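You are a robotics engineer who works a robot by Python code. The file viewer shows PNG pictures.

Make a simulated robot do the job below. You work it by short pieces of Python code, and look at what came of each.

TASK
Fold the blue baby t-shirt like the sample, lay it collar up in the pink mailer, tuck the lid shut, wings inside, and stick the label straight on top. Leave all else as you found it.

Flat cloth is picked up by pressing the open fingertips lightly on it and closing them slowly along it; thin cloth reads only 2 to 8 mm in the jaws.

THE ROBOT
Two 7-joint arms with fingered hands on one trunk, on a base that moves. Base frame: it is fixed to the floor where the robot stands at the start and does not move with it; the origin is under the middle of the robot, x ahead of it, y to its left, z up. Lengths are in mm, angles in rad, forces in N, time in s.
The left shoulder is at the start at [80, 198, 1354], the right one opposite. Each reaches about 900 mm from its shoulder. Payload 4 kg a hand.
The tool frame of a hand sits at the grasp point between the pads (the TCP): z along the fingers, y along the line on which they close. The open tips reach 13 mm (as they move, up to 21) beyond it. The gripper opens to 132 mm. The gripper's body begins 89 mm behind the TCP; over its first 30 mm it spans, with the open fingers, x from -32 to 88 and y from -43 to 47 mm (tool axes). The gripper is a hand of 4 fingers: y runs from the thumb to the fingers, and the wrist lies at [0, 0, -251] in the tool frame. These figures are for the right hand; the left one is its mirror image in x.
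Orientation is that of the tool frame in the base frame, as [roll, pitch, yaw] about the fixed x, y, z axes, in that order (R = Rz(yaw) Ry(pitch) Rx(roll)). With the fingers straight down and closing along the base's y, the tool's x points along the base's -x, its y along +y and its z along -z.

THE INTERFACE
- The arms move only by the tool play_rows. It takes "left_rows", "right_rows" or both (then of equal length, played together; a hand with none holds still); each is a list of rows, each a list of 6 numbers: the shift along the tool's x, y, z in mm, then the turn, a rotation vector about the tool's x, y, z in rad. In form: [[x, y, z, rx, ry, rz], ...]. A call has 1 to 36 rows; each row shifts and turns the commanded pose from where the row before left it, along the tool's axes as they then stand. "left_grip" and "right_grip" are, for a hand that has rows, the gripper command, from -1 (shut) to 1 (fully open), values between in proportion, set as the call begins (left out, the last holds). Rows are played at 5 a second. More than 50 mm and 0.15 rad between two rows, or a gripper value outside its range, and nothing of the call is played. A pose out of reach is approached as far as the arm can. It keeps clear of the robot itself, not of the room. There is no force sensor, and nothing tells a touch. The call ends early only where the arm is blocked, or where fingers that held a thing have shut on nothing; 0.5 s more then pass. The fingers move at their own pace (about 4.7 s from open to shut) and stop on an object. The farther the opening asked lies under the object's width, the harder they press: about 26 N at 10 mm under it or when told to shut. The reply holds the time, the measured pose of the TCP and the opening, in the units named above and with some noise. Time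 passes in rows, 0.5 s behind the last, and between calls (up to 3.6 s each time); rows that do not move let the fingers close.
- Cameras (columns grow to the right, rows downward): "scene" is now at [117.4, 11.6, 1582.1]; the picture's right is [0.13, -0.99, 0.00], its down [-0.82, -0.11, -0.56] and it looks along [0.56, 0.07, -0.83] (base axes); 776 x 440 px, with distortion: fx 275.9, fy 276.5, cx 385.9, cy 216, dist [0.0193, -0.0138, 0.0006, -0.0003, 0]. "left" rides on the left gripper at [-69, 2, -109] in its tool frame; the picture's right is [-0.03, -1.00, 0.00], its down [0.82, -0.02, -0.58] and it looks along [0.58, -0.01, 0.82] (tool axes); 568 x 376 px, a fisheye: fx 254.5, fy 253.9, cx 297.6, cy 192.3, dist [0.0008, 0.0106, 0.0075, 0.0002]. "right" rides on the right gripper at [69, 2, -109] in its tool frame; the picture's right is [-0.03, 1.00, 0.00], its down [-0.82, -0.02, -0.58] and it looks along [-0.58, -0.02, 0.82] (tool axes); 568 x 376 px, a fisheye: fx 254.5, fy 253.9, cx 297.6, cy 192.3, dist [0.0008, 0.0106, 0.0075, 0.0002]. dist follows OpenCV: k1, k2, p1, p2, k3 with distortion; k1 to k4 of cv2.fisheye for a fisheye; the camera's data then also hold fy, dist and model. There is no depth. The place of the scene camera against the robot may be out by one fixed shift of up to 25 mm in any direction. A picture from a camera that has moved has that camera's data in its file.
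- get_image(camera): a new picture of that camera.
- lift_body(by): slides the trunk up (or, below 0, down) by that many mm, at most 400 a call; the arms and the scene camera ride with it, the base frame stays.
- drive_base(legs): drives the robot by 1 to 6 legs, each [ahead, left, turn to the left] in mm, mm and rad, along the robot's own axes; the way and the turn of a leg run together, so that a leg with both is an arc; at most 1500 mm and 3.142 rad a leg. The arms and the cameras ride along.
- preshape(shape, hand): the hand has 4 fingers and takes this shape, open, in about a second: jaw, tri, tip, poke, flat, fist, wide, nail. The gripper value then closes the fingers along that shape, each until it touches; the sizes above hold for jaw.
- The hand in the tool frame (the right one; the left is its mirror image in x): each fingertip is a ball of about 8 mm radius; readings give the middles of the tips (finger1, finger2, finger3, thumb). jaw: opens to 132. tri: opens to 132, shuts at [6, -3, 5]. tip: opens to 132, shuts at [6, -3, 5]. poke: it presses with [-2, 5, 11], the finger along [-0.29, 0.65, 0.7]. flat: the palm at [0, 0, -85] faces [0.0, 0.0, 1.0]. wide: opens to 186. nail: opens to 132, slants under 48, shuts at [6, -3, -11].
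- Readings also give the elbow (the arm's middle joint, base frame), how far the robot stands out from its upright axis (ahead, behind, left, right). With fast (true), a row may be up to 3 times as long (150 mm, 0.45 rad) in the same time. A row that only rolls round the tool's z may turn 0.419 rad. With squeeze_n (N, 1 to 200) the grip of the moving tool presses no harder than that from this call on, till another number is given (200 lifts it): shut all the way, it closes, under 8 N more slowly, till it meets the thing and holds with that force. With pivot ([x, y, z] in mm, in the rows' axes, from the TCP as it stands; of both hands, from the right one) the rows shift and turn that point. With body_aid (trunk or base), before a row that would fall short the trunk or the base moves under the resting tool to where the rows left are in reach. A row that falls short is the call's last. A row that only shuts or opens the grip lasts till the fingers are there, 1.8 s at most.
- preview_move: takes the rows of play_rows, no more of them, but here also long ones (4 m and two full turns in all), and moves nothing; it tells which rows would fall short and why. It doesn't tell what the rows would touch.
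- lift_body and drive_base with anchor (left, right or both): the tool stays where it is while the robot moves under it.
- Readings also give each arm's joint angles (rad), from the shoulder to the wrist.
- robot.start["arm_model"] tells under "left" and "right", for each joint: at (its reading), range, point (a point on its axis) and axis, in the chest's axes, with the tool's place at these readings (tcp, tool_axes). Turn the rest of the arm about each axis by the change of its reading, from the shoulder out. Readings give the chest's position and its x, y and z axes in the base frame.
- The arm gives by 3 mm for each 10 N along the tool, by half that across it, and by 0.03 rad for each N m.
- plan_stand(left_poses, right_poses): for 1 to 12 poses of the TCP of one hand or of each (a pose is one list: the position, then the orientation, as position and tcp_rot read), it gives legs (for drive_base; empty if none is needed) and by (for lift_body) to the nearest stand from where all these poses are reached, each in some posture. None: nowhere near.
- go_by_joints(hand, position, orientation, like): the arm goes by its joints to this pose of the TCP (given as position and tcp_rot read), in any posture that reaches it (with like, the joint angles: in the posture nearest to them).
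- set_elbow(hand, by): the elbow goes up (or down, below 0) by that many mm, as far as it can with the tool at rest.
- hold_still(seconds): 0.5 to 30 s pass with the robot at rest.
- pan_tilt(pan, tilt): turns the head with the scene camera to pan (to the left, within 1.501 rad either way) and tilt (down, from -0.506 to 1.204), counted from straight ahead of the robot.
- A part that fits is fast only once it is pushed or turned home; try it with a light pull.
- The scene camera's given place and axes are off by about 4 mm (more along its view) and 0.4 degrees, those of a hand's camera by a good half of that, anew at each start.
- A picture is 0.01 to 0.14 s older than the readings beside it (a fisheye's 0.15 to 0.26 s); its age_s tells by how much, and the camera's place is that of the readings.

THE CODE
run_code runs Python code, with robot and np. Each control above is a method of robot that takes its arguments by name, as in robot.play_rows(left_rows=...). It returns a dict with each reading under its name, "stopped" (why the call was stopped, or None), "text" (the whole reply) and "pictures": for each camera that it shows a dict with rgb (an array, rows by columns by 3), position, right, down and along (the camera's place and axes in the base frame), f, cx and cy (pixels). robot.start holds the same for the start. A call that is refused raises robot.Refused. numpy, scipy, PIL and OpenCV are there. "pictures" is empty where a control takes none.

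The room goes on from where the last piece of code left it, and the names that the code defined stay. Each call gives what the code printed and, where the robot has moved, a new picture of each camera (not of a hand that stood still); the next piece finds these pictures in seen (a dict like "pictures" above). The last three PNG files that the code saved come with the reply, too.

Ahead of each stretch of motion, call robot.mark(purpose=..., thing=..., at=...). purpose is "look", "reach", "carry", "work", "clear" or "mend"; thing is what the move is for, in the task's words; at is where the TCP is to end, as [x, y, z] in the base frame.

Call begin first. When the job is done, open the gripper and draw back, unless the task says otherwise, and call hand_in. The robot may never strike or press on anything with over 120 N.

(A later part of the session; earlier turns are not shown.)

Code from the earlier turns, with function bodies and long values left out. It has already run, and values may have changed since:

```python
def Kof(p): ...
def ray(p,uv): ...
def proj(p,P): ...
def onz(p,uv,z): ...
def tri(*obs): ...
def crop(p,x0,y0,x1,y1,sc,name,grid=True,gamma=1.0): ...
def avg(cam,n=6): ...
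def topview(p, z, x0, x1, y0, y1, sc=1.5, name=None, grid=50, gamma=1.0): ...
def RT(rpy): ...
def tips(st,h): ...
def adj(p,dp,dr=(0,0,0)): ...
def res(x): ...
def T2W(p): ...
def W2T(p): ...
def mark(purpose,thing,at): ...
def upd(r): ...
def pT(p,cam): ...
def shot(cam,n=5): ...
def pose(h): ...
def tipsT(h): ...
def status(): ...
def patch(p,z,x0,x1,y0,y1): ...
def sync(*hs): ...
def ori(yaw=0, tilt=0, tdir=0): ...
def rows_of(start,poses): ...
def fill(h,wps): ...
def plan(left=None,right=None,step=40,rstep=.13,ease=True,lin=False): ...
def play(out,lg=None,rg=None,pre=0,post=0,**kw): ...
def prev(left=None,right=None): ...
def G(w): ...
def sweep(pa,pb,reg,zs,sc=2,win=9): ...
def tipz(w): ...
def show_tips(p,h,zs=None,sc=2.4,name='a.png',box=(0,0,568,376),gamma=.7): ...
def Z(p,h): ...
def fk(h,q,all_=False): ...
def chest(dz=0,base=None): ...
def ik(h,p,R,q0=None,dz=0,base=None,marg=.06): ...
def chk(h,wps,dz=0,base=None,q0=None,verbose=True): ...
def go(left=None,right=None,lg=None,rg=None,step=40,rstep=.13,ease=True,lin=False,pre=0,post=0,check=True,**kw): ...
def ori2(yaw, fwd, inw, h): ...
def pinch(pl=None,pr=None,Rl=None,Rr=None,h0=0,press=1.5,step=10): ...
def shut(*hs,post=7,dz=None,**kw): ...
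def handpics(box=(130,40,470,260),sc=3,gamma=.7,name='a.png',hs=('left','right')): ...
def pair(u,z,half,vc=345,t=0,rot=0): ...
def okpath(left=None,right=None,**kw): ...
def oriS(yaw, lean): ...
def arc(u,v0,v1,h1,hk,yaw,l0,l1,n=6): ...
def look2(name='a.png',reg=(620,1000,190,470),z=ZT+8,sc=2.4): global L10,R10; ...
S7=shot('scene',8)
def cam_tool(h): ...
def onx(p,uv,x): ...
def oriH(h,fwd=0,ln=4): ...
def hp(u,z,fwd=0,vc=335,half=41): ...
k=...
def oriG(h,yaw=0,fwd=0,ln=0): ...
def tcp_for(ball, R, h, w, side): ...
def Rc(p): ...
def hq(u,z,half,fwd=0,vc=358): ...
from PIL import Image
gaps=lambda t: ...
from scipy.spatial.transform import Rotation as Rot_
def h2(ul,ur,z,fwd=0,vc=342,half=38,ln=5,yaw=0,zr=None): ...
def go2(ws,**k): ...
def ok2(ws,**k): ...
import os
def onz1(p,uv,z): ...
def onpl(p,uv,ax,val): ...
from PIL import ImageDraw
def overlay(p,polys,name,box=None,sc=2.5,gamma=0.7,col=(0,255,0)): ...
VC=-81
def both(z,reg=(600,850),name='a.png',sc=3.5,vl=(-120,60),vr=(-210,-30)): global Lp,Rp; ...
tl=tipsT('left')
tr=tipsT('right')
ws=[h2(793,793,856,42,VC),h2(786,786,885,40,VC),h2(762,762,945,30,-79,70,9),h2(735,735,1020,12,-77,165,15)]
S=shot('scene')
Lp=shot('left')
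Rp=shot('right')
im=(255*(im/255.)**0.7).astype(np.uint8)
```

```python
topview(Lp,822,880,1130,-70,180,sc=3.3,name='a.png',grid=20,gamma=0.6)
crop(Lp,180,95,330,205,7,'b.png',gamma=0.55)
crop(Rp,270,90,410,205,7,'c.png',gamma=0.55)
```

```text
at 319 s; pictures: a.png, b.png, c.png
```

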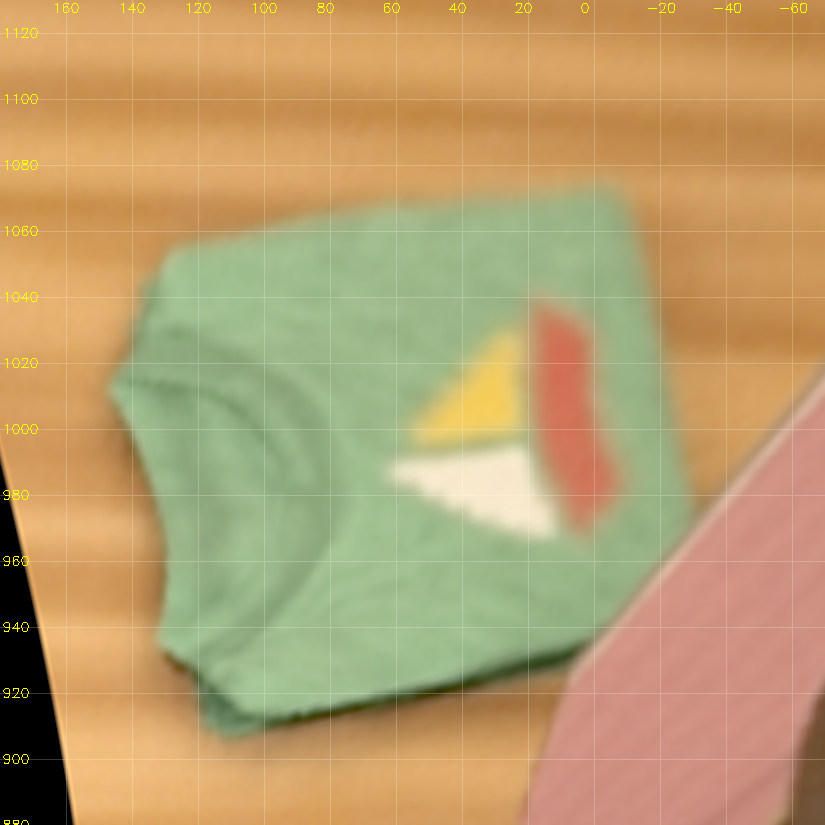

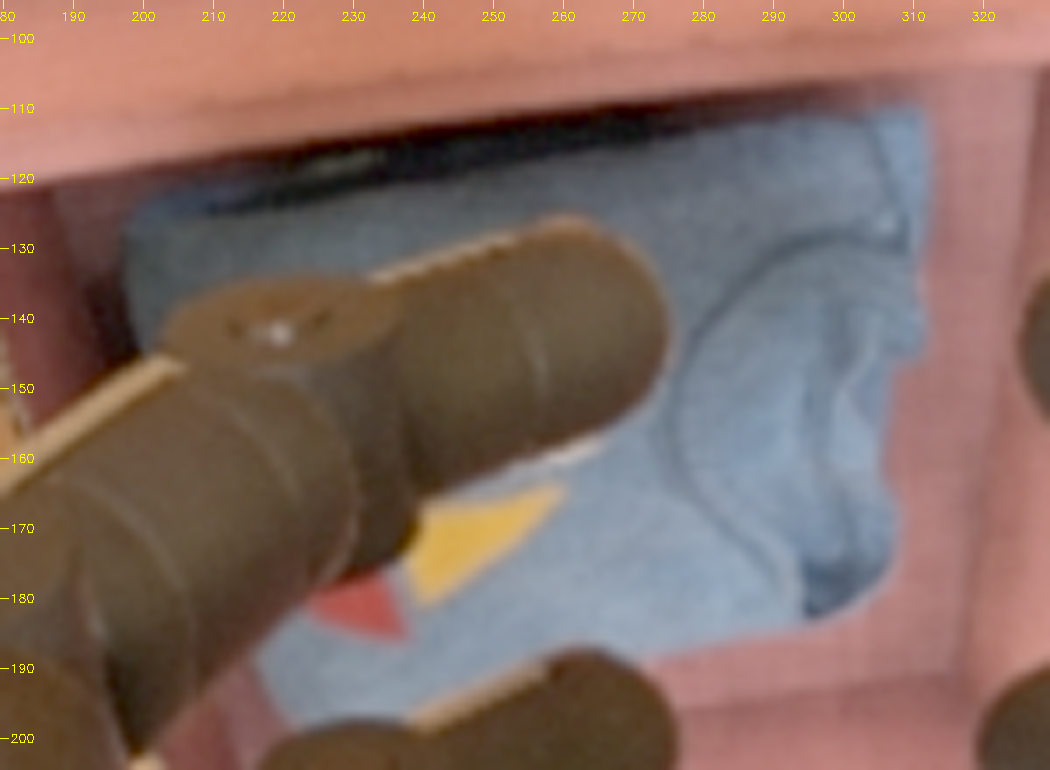

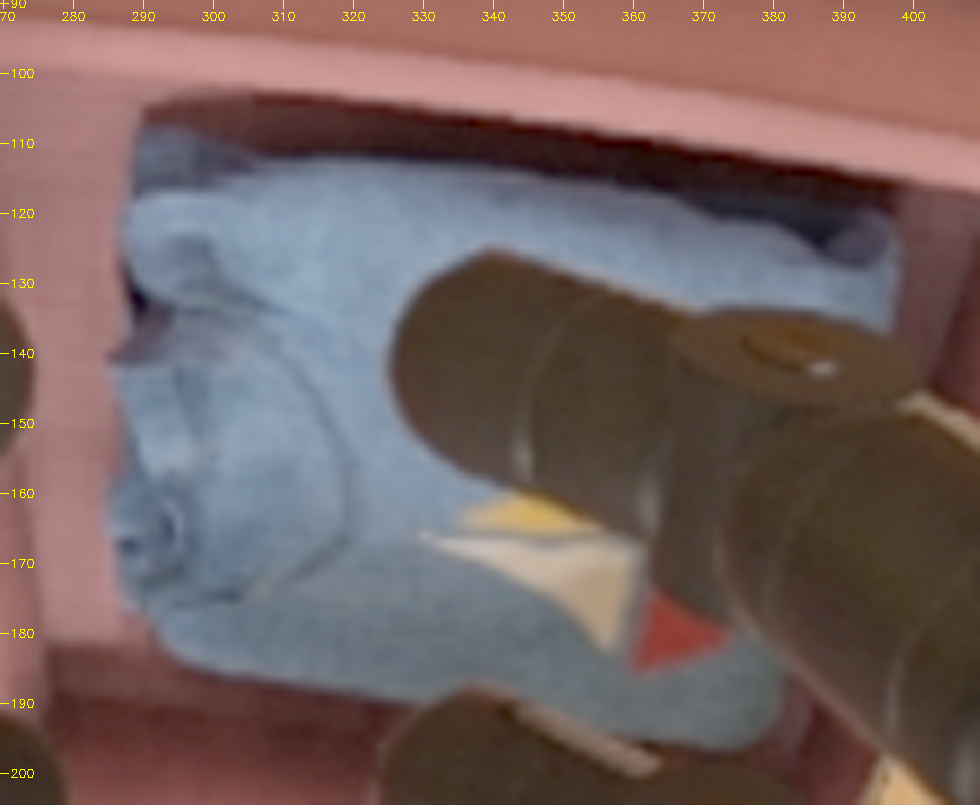

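```python
for z in (815,825,835):
    topview(Lp,z,740,830,-180,30,sc=3.5,name='t1.png',grid=20,gamma=0.55)
    topview(Rp,z,740,830,-180,30,sc=3.5,name='t2.png',grid=20,gamma=0.55)
    a=Image.open('t1.png').copy(); b=Image.open('t2.png').copy()
    if z==815: im=Image.new('RGB',(a.width*2,a.height*3)); k=0
    im.paste(a,(0,k*a.height)); im.paste(b,(a.width,k*a.height)); k+=1
os.remove('t1.png'); os.remove('t2.png'); im.save('a.png')
S9=shot('scene',n=12)
crop(S9,345,205,420,275,13,'b.png',gamma=0.6,grid=False)
print(tri((Lp,(275,154)),(Rp,(320,159))), tri((Lp,(266,158)),(Rp,(329,166))), tri((Lp,(260.5,164)),(Rp,(335,164))))
```

```text
(array([747. , -69.4, 819.5]), [0.07649818706782717, 0.07748771350040363]) (array([732.1, -66.4, 829. ]), [0.1814523212329094, 0.1464671627730429]) (array([723.2, -74.6, 831.5]), [0.07628737469091258, 0.03376893446715084])
at 319 s; pictures: a.png, b.png
```

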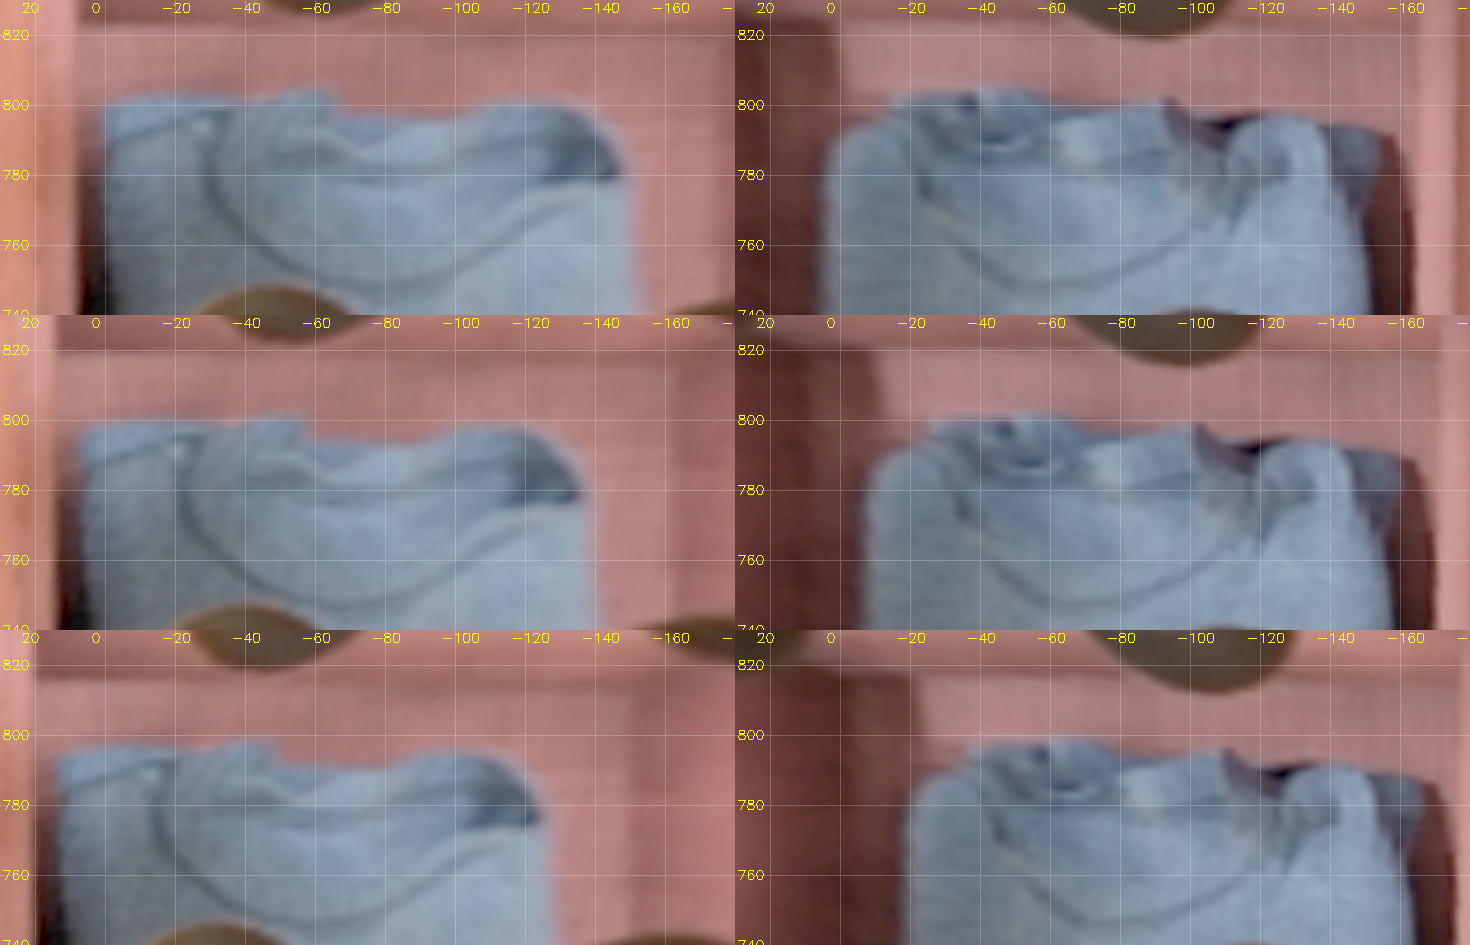

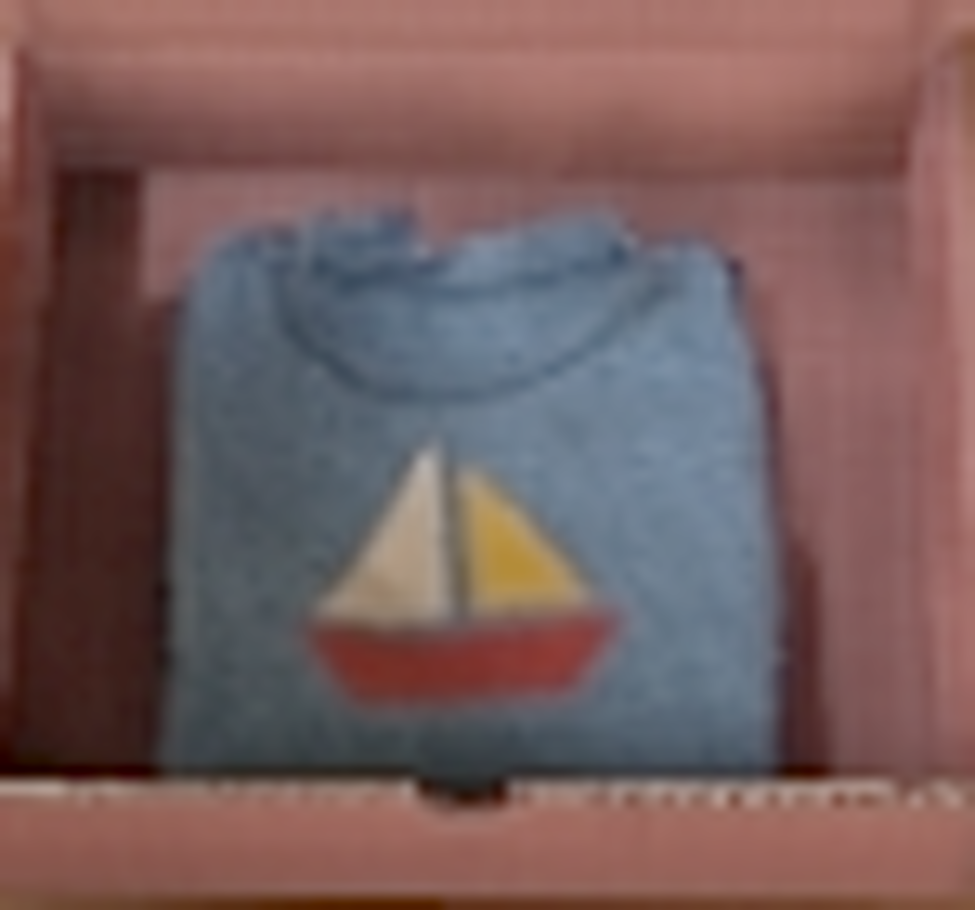

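```python
print(S7['position'])
for z in (812,822):
    topview(Lp,z,880,1130,-70,180,sc=2.8,name='t1.png',grid=20,gamma=0.6)
    topview(S7,z,880,1130,-70,180,sc=2.8,name='t2.png',grid=20,gamma=0.7)
    a=Image.open('t1.png').copy(); b=Image.open('t2.png').copy()
    if z==812: im=Image.new('RGB',(a.width*2,a.height*2)); k=0
    im.paste(a,(0,k*a.height)); im.paste(b,(a.width,k*a.height)); k+=1
os.remove('t1.png'); os.remove('t2.png'); im.save('a.png')
```

```text
[ 465.9  331.  1530.8]
at 319 s; pictures: a.png
```

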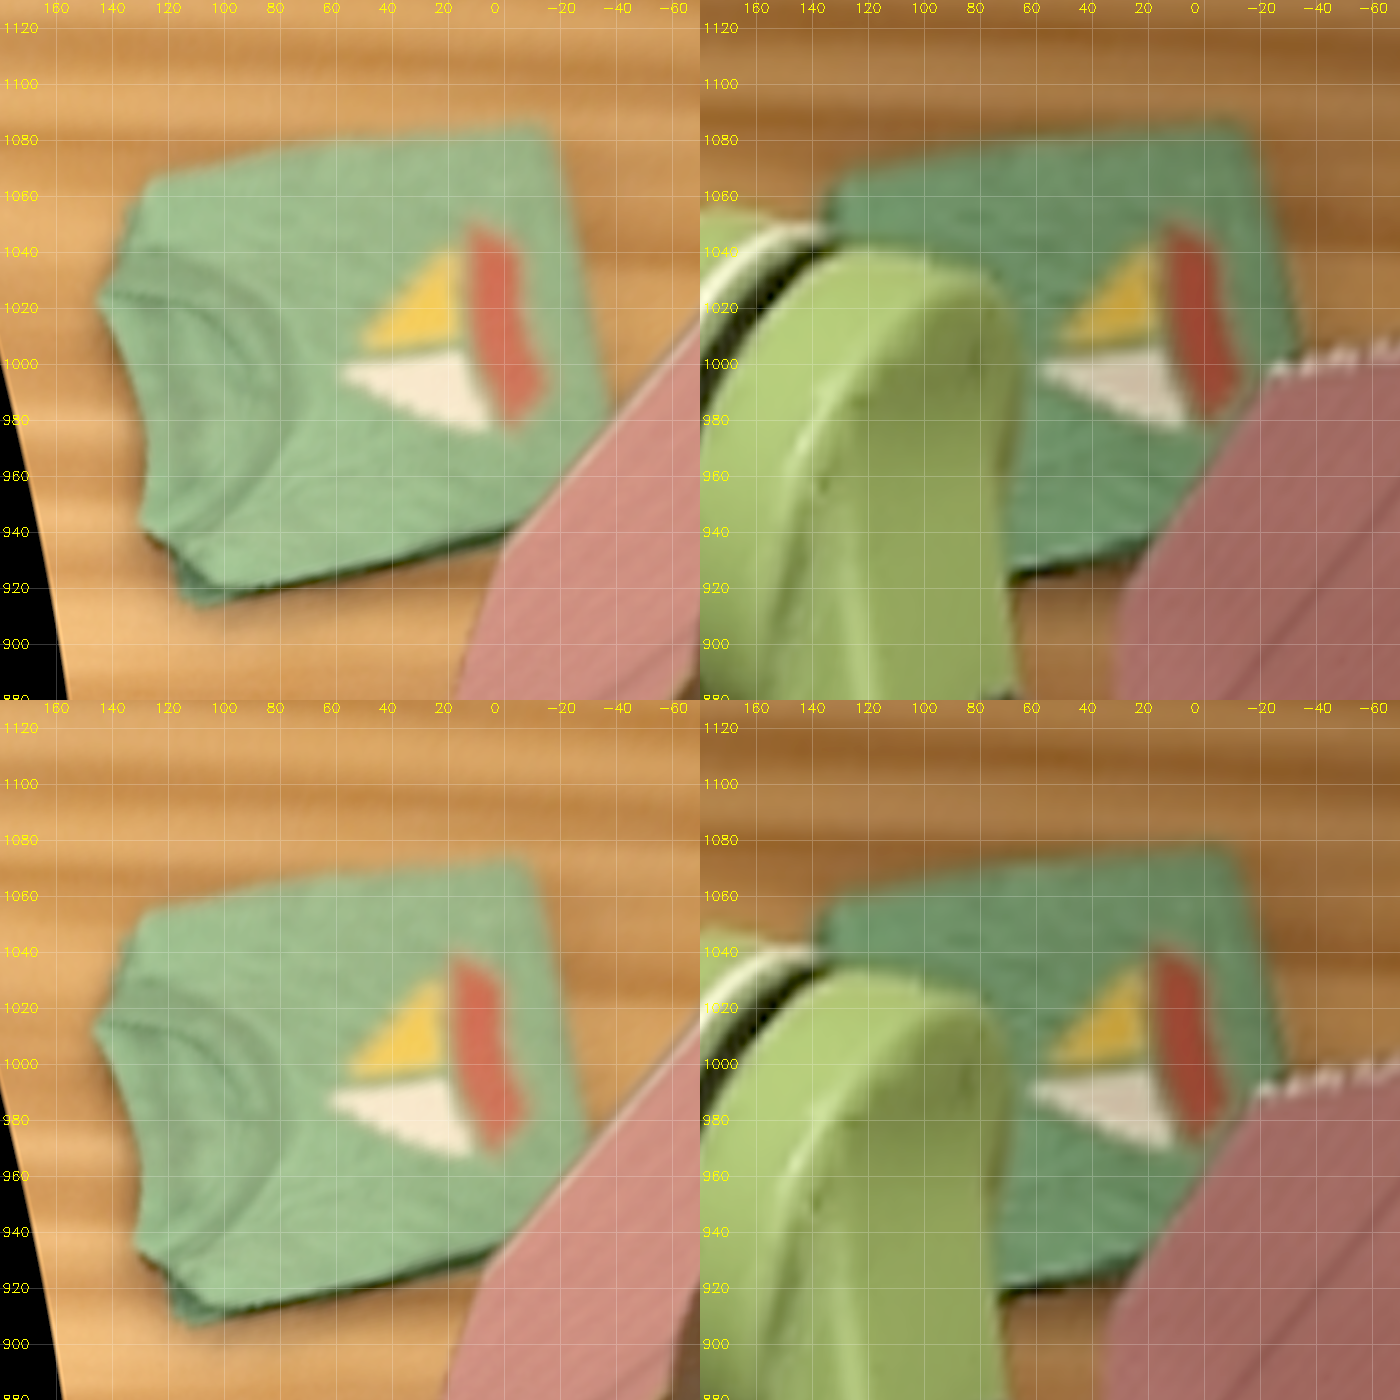

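```python
def h3(u,z,fwd,vc,half,yw=8,ln=0):
    out=[]
    for h,s in (('left',1),('right',-1)):
        Rz=Rot_.from_rotvec([0,0,np.radians(-s*yw)]).as_matrix()
        out.append((np.array([u,vc+s*half,z],float),Rz@oriH(h,fwd,ln)))
    return tuple(out)
mark('work','collar of the blue t-shirt (smooth flat)',(797,-19,836))
ws=[h3(752,950,34,-82,75,8,4),h3(772,880,44,-83,42,9),h3(779,848,45,-83,38,9),h3(781,836,45,-83,38,9)]
ws2=[h3(790,835.5,45,-82,48,7),h3(797,835,45,-81,63,4)]
print(ok2(ws+ws2)[0])
go2(ws,lg=G(13),rg=G(13),step=30)
tl=tipsT('left'); tr=tipsT('right'); print(tl,tr)
both(822,reg=(700,850),vl=(-130,40),vr=(-195,-25),sc=4)
```

```text
True
left [782.5 -42.5 835.3] err [ 1.5  2.5 -0.7] rot err 0.003 w 11.6
right [ 783.  -119.2  835.9] err [ 2.   1.8 -0.1] rot err 0.006 w 13.2
[[779.  -23.4 821.6]
 [773.3 -59.3 819.9]
 [793.1 -62.3 842.2]
 [799.2 -27.  841.1]] [[ 779.8 -138.2  822.8]
 [ 773.  -102.4  822.3]
 [ 794.3  -98.7  842.8]
 [ 799.6 -134.8  842.2]]
at 322 s; pictures: scene, right, left, a.png
```

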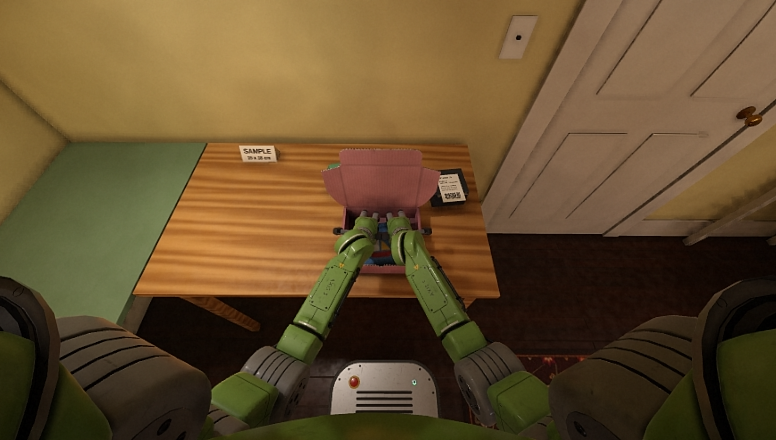

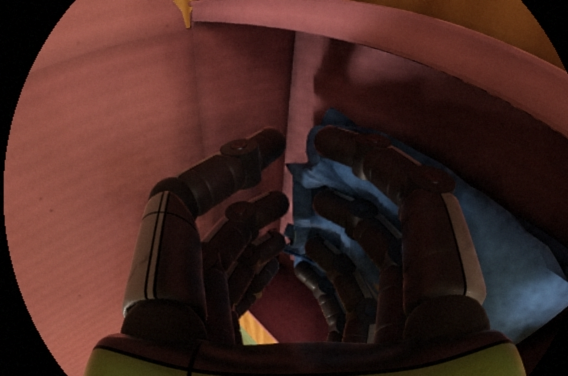

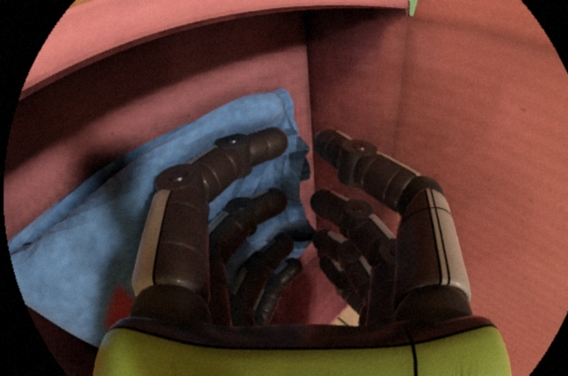

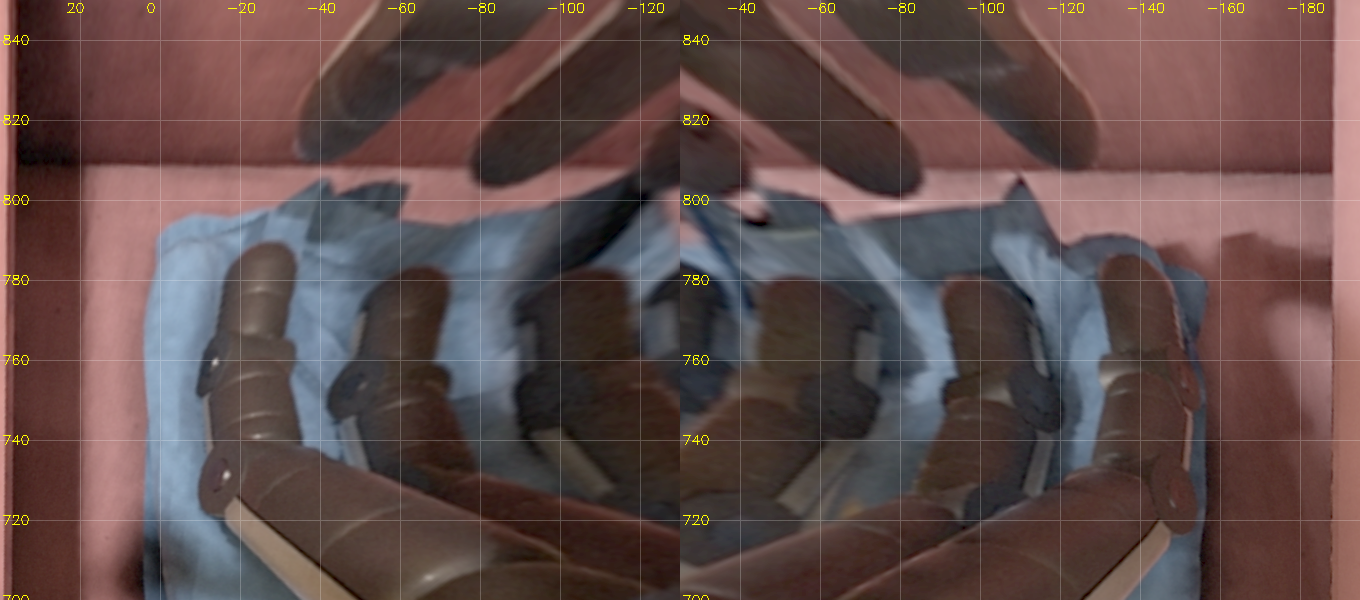

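```python
ws2=[h3(789,834.5,45,-82,46,7),h3(795.5,834,45,-81,60,4)]
go2(ws2,step=6,ease=False)
tl=tipsT('left'); tr=tipsT('right'); print(tl,tr)
both(820,reg=(700,850),vl=(-130,40),vr=(-195,-25),sc=4,name='b.png')
mark('clear','folded blue t-shirt in the pink mailer',(760,10,950))
go2([h3(794,850,45,-81,61,4),h3(786,885,42,-80,64,4,2),h3(762,950,30,-79,90,3,8)],step=28)
S=shot('scene')
topview(S,822,590,860,-220,70,sc=3.4,name='c.png',grid=20,gamma=0.6)
both(820,reg=(610,840),name='a.png',vl=(-190,40),vr=(-190,40),sc=3.3)
```

```text
left [796.8 -19.  833.1] err [ 1.3  2.  -0.9] rot err 0.002 w 12.4
right [ 797.6 -139.8  833.6] err [ 2.1  1.2 -0.4] rot err 0.006 w 12.7
[[791.1  -0.3 818.3]
 [788.8 -36.1 820.2]
 [809.  -37.9 839.9]
 [812.1  -2.2 838.9]] [[ 792.8 -158.5  820.5]
 [ 789.1 -122.2  820. ]
 [ 810.6 -120.4  840.5]
 [ 812.7 -156.8  839.9]]
left [763.3  13.4 948.9] err [ 1.3  2.4 -1.1] rot err 0.004 w 11.6
right [ 764.5 -167.1  950.3] err [2.5 1.9 0.3] rot err 0.003 w 13.0
at 326 s; pictures: scene, right, left, b.png, c.png, a.png
```

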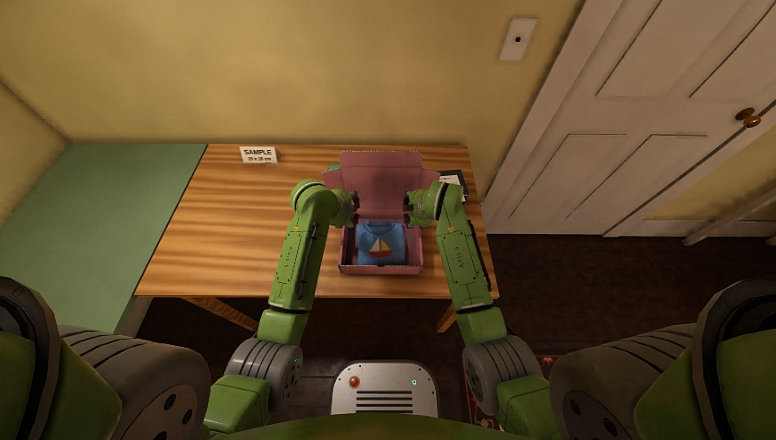

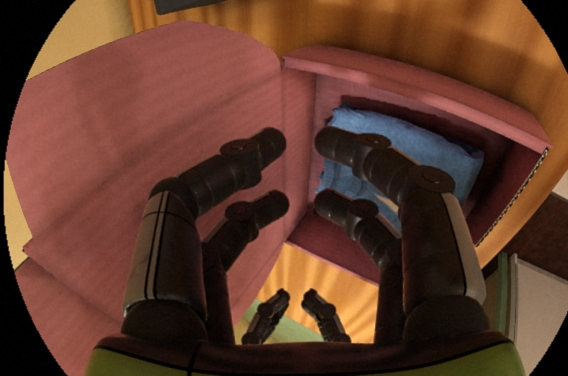

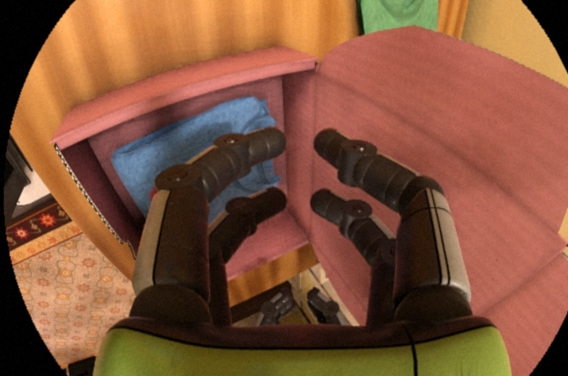

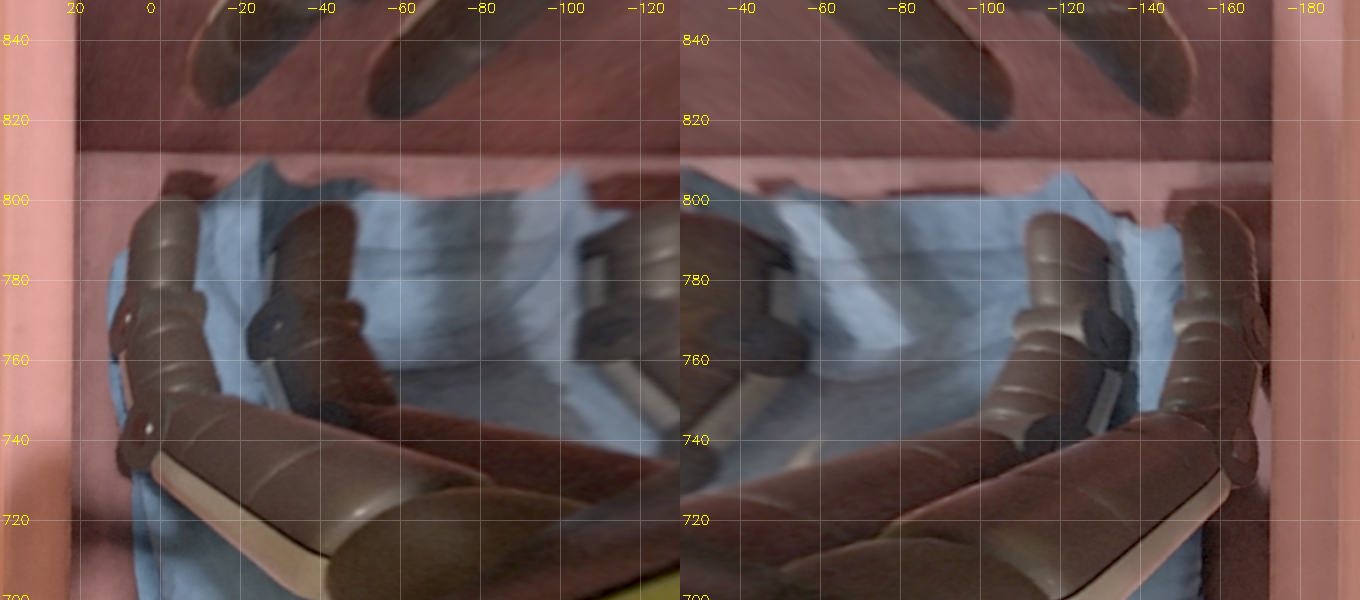

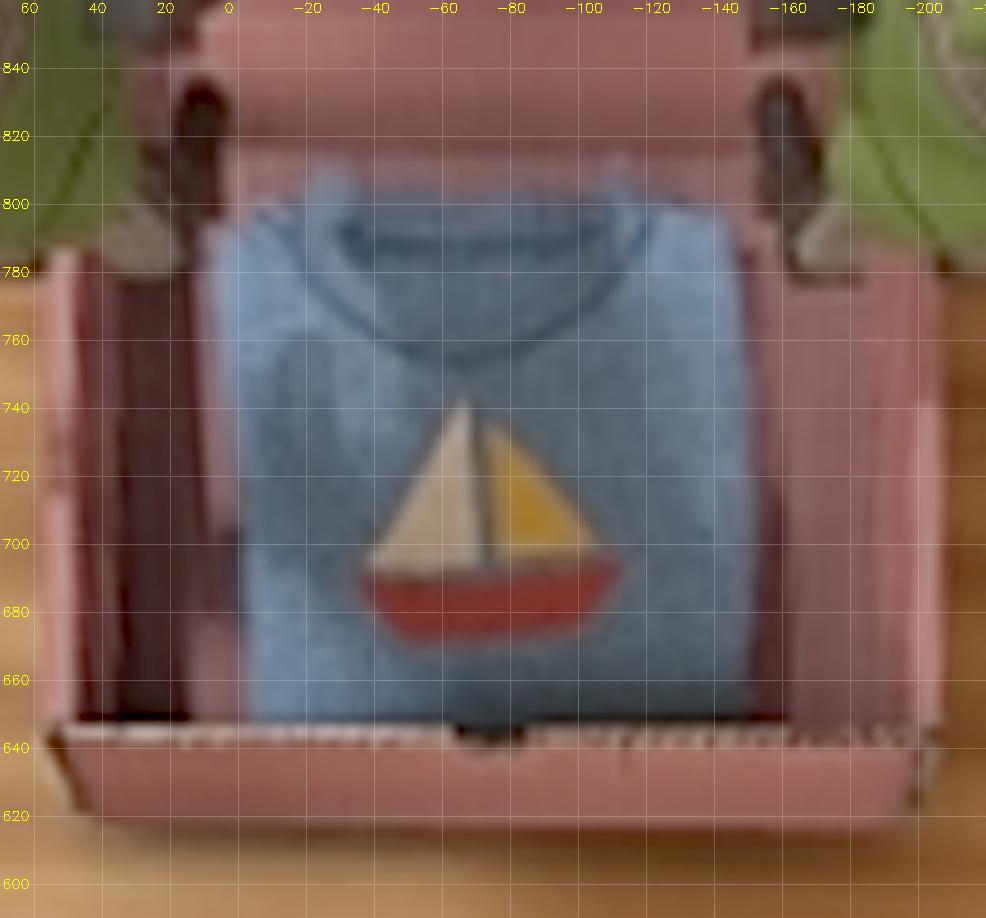

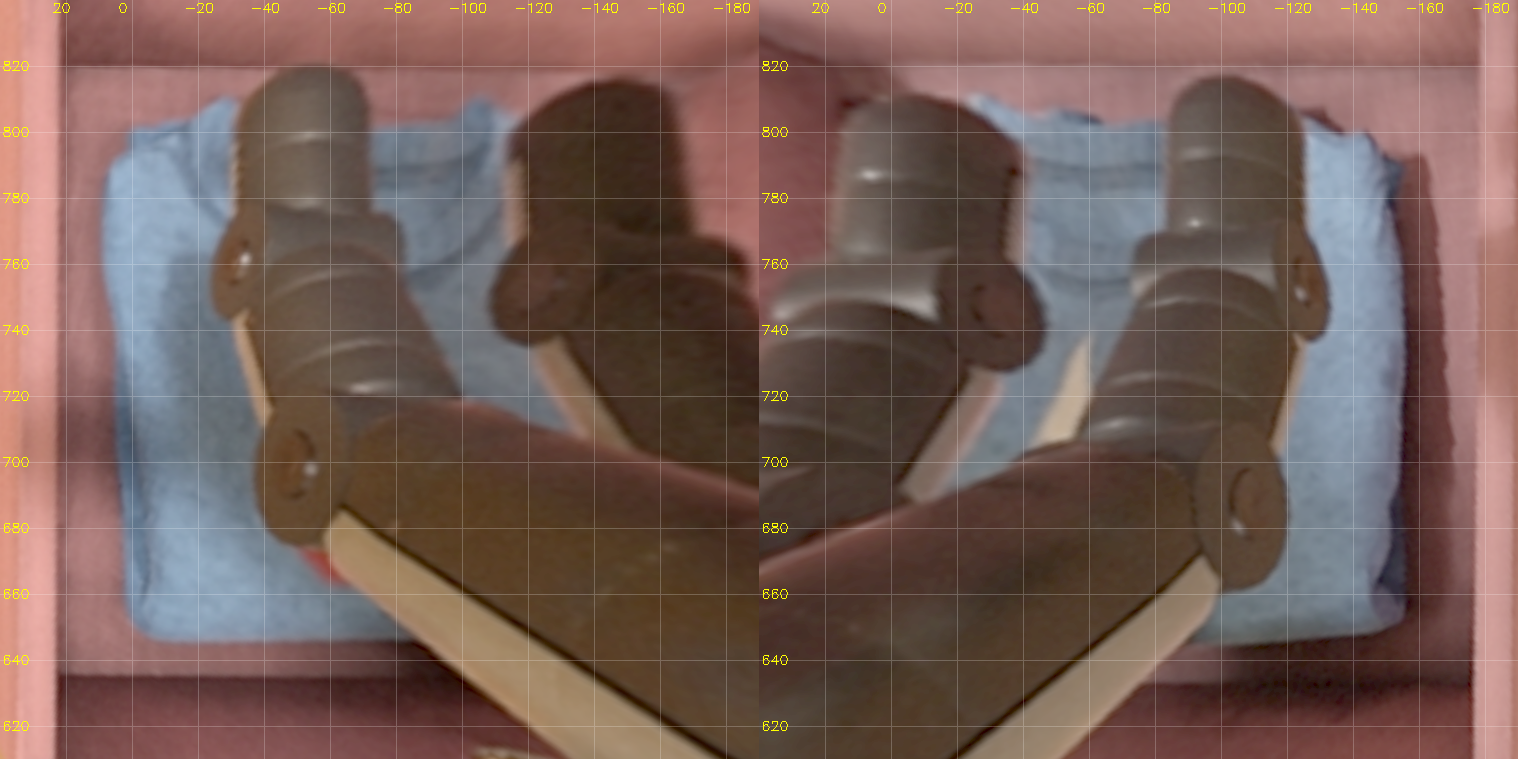

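```python
import cv2
def planeview(p,o,ex,ey,x0,x1,y0,y1,sc=3,grid=20,gamma=0.7,flipx=False):
    # point = o + x*ex + y*ey ; y up
    xs=np.arange(x0,x1,1/sc); ys=np.arange(y1,y0,-1/sc)
    if flipx: xs=xs[::-1]
    X,Y=np.meshgrid(xs,ys)
    P=np.array(o,float)[None,None]+X[...,None]*np.array(ex,float)+Y[...,None]*np.array(ey,float)
    uv=np.array(proj(p,P.reshape(-1,3))).reshape(X.shape+(2,)).astype(np.float32)
    rgb=(255*(p['rgb']/255.0)**gamma).astype(np.uint8)
    im=Image.fromarray(cv2.remap(rgb,uv[...,0],uv[...,1],cv2.INTER_CUBIC))
    d=ImageDraw.Draw(im,'RGBA')
    for x in range(int(np.ceil(x0/grid)*grid),int(x1),grid):
        px=(x-x0)*sc if not flipx else (xs[0]-x)*sc
        d.line((px,0,px,im.height),fill=(255,255,255,70)); d.text((px+2,0),str(x),fill=(255,255,0))
    for y in range(int(np.ceil(y0/grid)*grid),int(y1),grid):
        py=(y1-y)*sc; d.line((0,py,im.width,py),fill=(255,255,255,70)); d.text((0,py-10),str(y),fill=(255,255,0))
    return im
def side(ims,name):
    im=Image.new('RGB',(sum(i.width for i in ims),max(i.height for i in ims))); x=0
    for i in ims: im.paste(i,(x,0)); x+=i.width
    im.save(name)
a=planeview(Lp,(826,0,0),(0,1,0),(0,0,1),-80,110,850,1130,sc=3.6,flipx=True)
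b=planeview(Rp,(826,0,0),(0,1,0),(0,0,1),-265,-75,850,1130,sc=3.6,flipx=True)
side([a,b],'a.png')
planeview(S9,(826,0,0),(0,1,0),(0,0,1),-265,110,850,1140,sc=3.4,flipx=True).save('b.png')
```

```text
at 326 s; pictures: a.png, b.png
```

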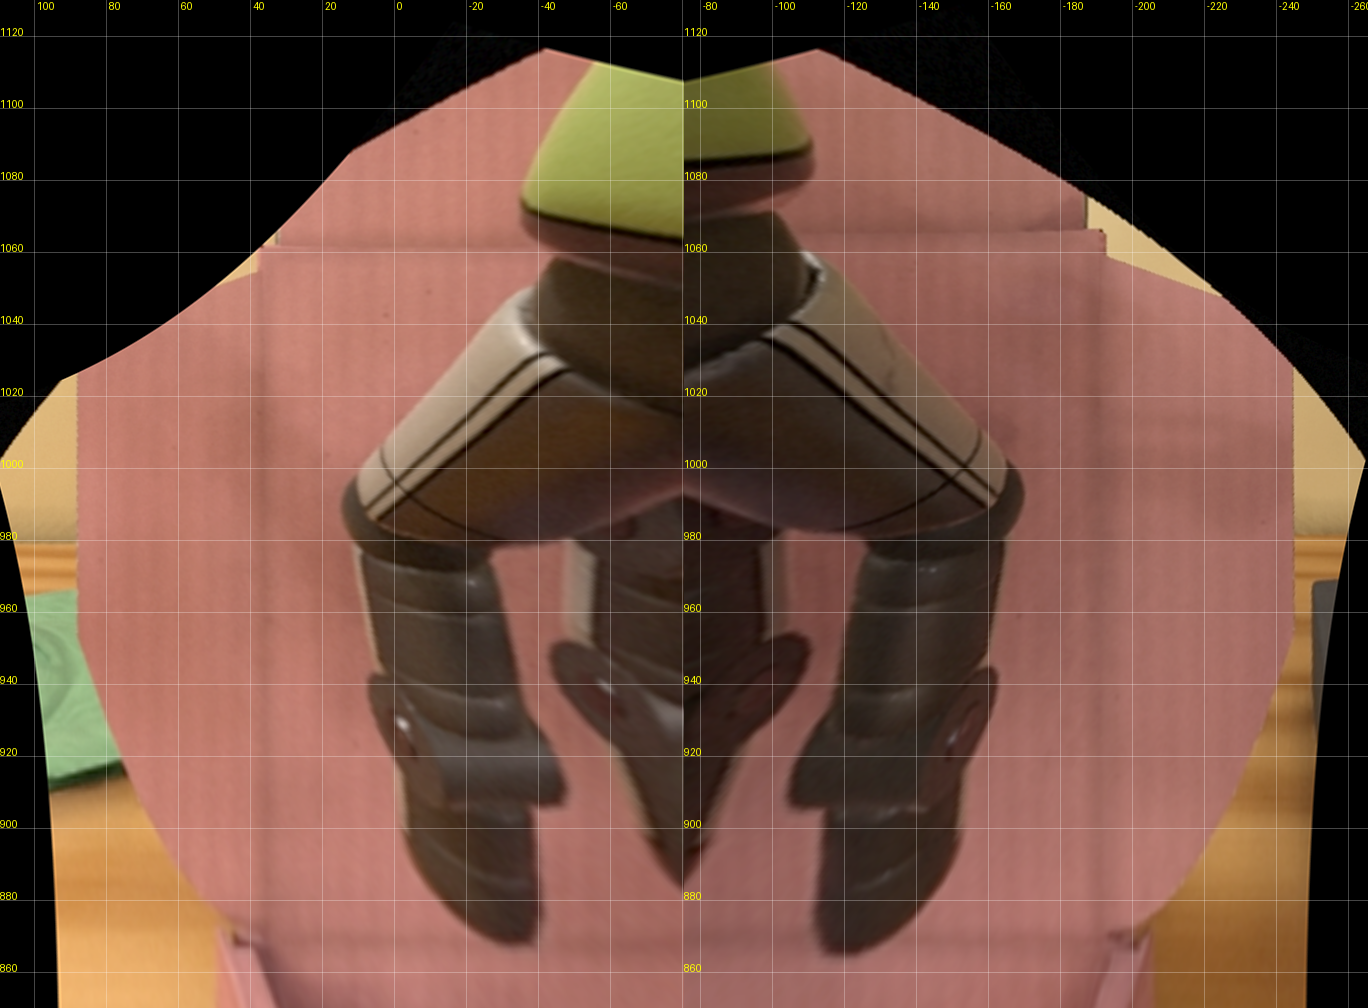

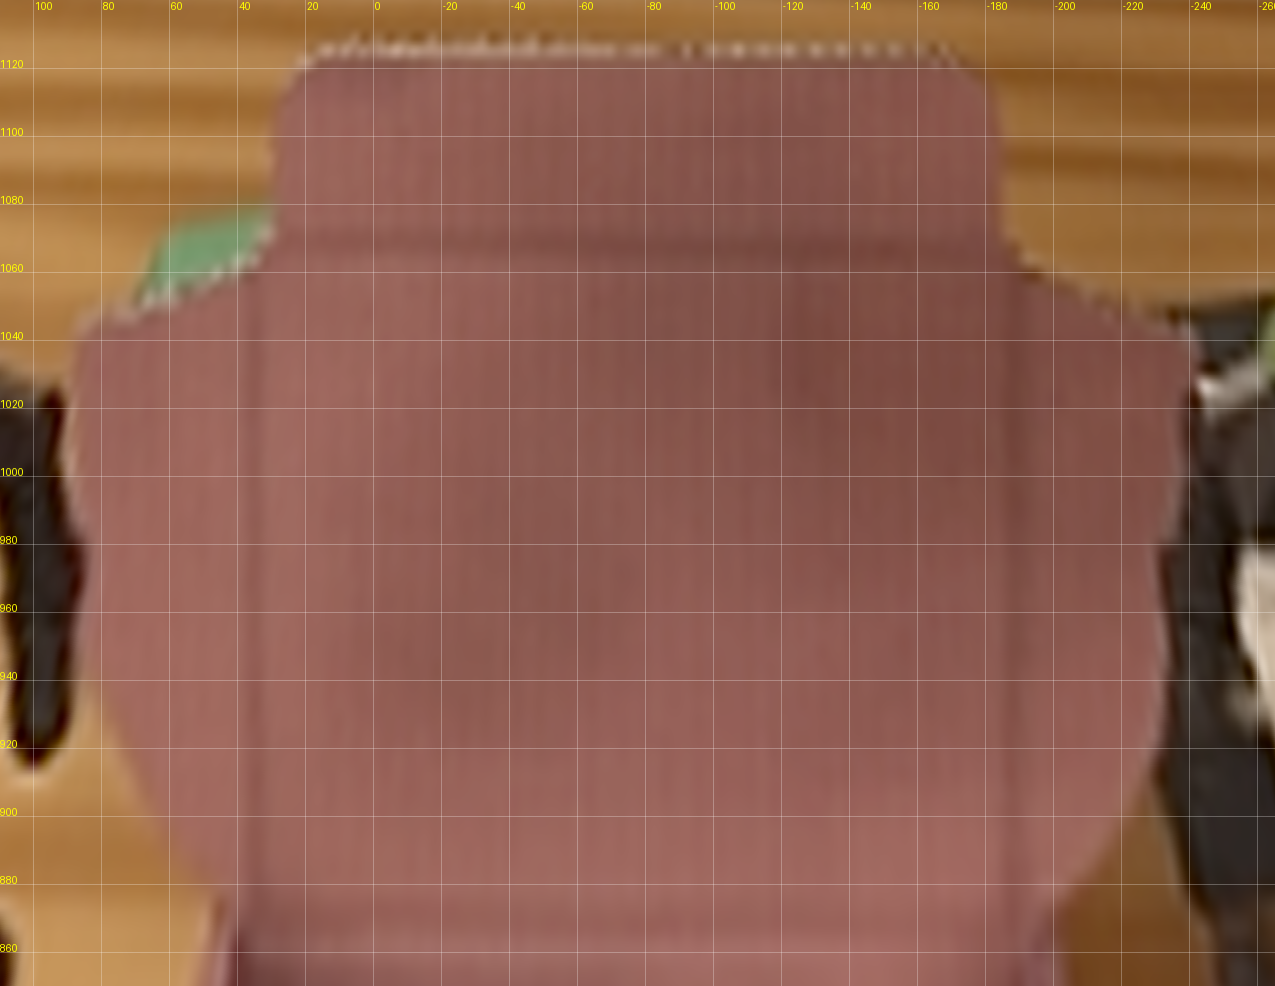

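```python
HU,HZ=827.0,867.0; VL,VR=35.5,-189.5
def Ry_(deg): return Rot_.from_rotvec([0,np.radians(deg),0]).as_matrix()
def Rz_(deg): return Rot_.from_rotvec([0,0,np.radians(deg)]).as_matrix()
def wing(a,th=90,back=0,w=34,z=1020,ln=30):
    out=[]
    for h,s,vc in (('left',1,VL),('right',-1,VR)):
        R=Rz_(s*a)@oriH(h,0,ln)
        p=np.array([HU,vc,z])+Rz_(s*a)@np.array([0,s*w,0])-back*R[:,2]
        Q=Ry_(-(90-th)); c=np.array([HU,0,HZ])
        out.append((c+Q@(p-c),Q@R))
    return tuple(out)
app=[h2(757,757,1015,18,-77,140,18),h2(772,772,1068,6,-77,178,27),wing(0,back=60),wing(0,back=30),wing(0)]
foldw=[wing(a) for a in (20,40,60,80,95,106)]
print(wing(0,back=60)[0][0],wing(106)[0][0],wing(95,40)[0][0],wing(95,40)[0][1][:,2])
print(ok2(app+foldw))
for h,i in (('left',0),('right',1)):
    chk(h,[w[i] for w in app+foldw+[wing(95,t) for t in (75,60,48,38)]])
```

```text
[ 827.    99.5 1072. ] [ 794.3   26.1 1020. ] [688.   32.5 939.4] [ 1.   0.  -0.2]
(True, 'every row is in reach\nleft fingertips at the last pose, as now bent (base frame): [[784.0, -70.0, 1006.0], [815.0, -64.0, 1023.0], [810.0, -36.0, 1024.0], [780.0, -42.0, 1005.0]]\nright fingertips at the last pose, as now bent (base frame): [[767.0, -241.0, 1007.0], [796.0, -252.0, 1025.0], [785.0, -280.0, 1025.0], [756.0, -268.0, 1007.0]]')
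left [ 757.   63. 1015.] err 0 0.00 [0.07, -0.29, 1.11, 1.2, 1.07, -2.13, -2.43]
left [ 772.  101. 1068.] err 0 0.00 [0.22, -0.0, 1.26, 0.71, 1.5, -2.5, -2.21]
left [ 827.    99.5 1072. ] err 0 0.00 [0.21, 0.42, 0.97, 0.44, 1.49, -2.45, -2.24]
left [ 827.    84.5 1046. ] err 0 0.00 [0.18, 0.4, 0.9, 0.5, 1.43, -2.37, -2.29]
left [ 827.    69.5 1020. ] err 0 0.00 [0.15, 0.38, 0.84, 0.55, 1.37, -2.29, -2.34]
left [ 815.4   67.4 1020. ] err 0 0.00 [0.15, 0.09, 1.03, 0.74, 1.26, -2.14, -2.09]
left [ 805.1   61.5 1020. ] err 0 0.00 [0.11, -0.16, 1.15, 0.93, 1.07, -1.97, -1.82]
left [ 797.6   52.5 1020. ] err 0 0.00 [0.01, -0.33, 1.21, 1.08, 0.83, -1.81, -1.49]
left [ 793.5   41.4 1020. ] err 0 0.00 [-0.13, -0.41, 1.25, 1.12, 0.56, -1.73, -1.08]
left [ 793.1   32.5 1020. ] err 0 0.00 [-0.24, -0.39, 1.26, 1.08, 0.38, -1.75, -0.73]
left [ 794.3   26.1 1020. ] err 0 0.00 [-0.31, -0.34, 1.27, 1.01, 0.28, -1.8, -0.46]
left [ 754.7   32.5 1006. ] err 0 0.00 [-0.31, -0.72, 1.16, 1.42, 0.09, -1.33, -0.77]
left [721.2  32.5 982.6] err 0 0.00 [-0.41, -0.85, 0.92, 1.59, -0.36, -0.88, -0.59]
left [699.5  32.5 958. ] err 0 0.00 [-0.5, -0.78, 0.61, 1.64, -0.96, -0.66, -0.09]
left [685.6  32.5 934.5] err 0 0.00 [-0.56, -0.62, 0.3, 1.62, -1.53, -0.71, 0.52]
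right [ 757. -217. 1015.] err 0 0.00 [0.03, -0.33, 1.19, 1.14, 2.77, 2.07, -0.69]
right [ 772. -255. 1068.] err 0 0.00 [0.19, -0.02, 1.26, 0.74, 2.69, 2.48, -0.99]
right [ 827.  -253.5 1072. ] err 0 0.00 [0.18, 0.4, 0.97, 0.47, 2.75, 2.44, -0.95]
right [ 827.  -238.5 1046. ] err 0 0.00 [0.15, 0.38, 0.91, 0.52, 2.8, 2.36, -0.89]
right [ 827.  -223.5 1020. ] err 0 0.00 [0.12, 0.41, 0.69, 0.74, 2.8, 2.36, -0.86]
right [ 815.4 -221.4 1020. ] err 0 0.00 [0.12, 0.28, 0.5, 1.24, 2.8, 2.34, -0.44]
right [ 805.1 -215.5 1020. ] err 0 0.00 [0.07, 0.17, 0.42, 1.53, 2.78, 2.22, 0.0]
right [ 797.6 -206.5 1020. ] err 0 0.00 [-0.04, 0.07, 0.42, 1.69, 2.66, 2.1, 0.45]
right [ 793.5 -195.4 1020. ] err 0 0.00 [-0.17, 0.04, 0.41, 1.74, 2.45, 2.05, 0.88]
right [ 793.1 -186.5 1020. ] err 0 0.00 [-0.28, 0.07, 0.4, 1.72, 2.25, 2.08, 1.16]
right [ 794.3 -180.1 1020. ] err 0 0.00 [-0.35, 0.11, 0.39, 1.67, 2.1, 2.14, 1.35]
right [ 754.7 -186.5 1006. ] err 0 0.00 [-0.36, -0.19, 0.28, 2.0, 2.35, 1.63, 1.49]
right [ 721.2 -186.5  982.6] err 0 0.00 [-0.47, -0.36, 0.1, 2.09, 2.28, 1.09, 1.97]
right [ 699.5 -186.5  958. ] err 0 0.00 [-0.57, -0.4, -0.05, 2.02, 1.88, 0.8, 2.58]
right [ 685.6 -186.5  934.5] err 16 0.06 [-0.66, -0.37, -0.14, 1.95, 1.5, 0.83, 2.94]
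at 326 s; pictures: scene
```

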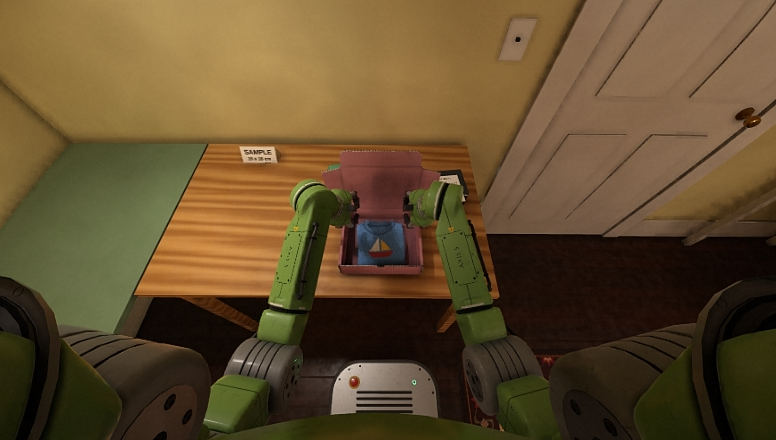

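```python
mark('reach','wings of the pink mailer lid',(827,69,1020))
go2(app[:3]+[wing(0,back=50)],lg=G(26),rg=G(26),step=35)
Lp=shot('left'); Rp=shot('right')
WL=[[(827,VL,880),(827,VL,1057),(827,88,1040),(827,88,952),(827,60,887)]]
WR=[[(827,VR,880),(827,VR,1057),(827,-243,1040),(827,-243,952),(827,-214,887)]]
side([overlay(Lp,WL,None,box=(200,60,400,330),sc=3.6),overlay(Rp,WR,None,box=(200,60,400,330),sc=3.6)],'a.png')
print(tipsT('left'),tipsT('right'))
```

```text
left [ 830.2   97.3 1061.6] err [ 3.2  2.8 -1.7] rot err 0.004 w 24.8
right [ 830.2 -246.5 1062.6] err [ 3.2  2.  -0.7] rot err 0.006 w 25.4
[[ 809.2  110.5 1047.9]
 [ 809.6   77.9 1065.8]
 [ 851.6   79.1 1066.5]
 [ 851.3  109.6 1047.6]] [[ 809.8 -260.1 1049.3]
 [ 809.6 -228.3 1067.4]
 [ 851.  -228.3 1067.1]
 [ 851.2 -259.8 1049.1]]
at 329 s; pictures: scene, right, left, a.png
```

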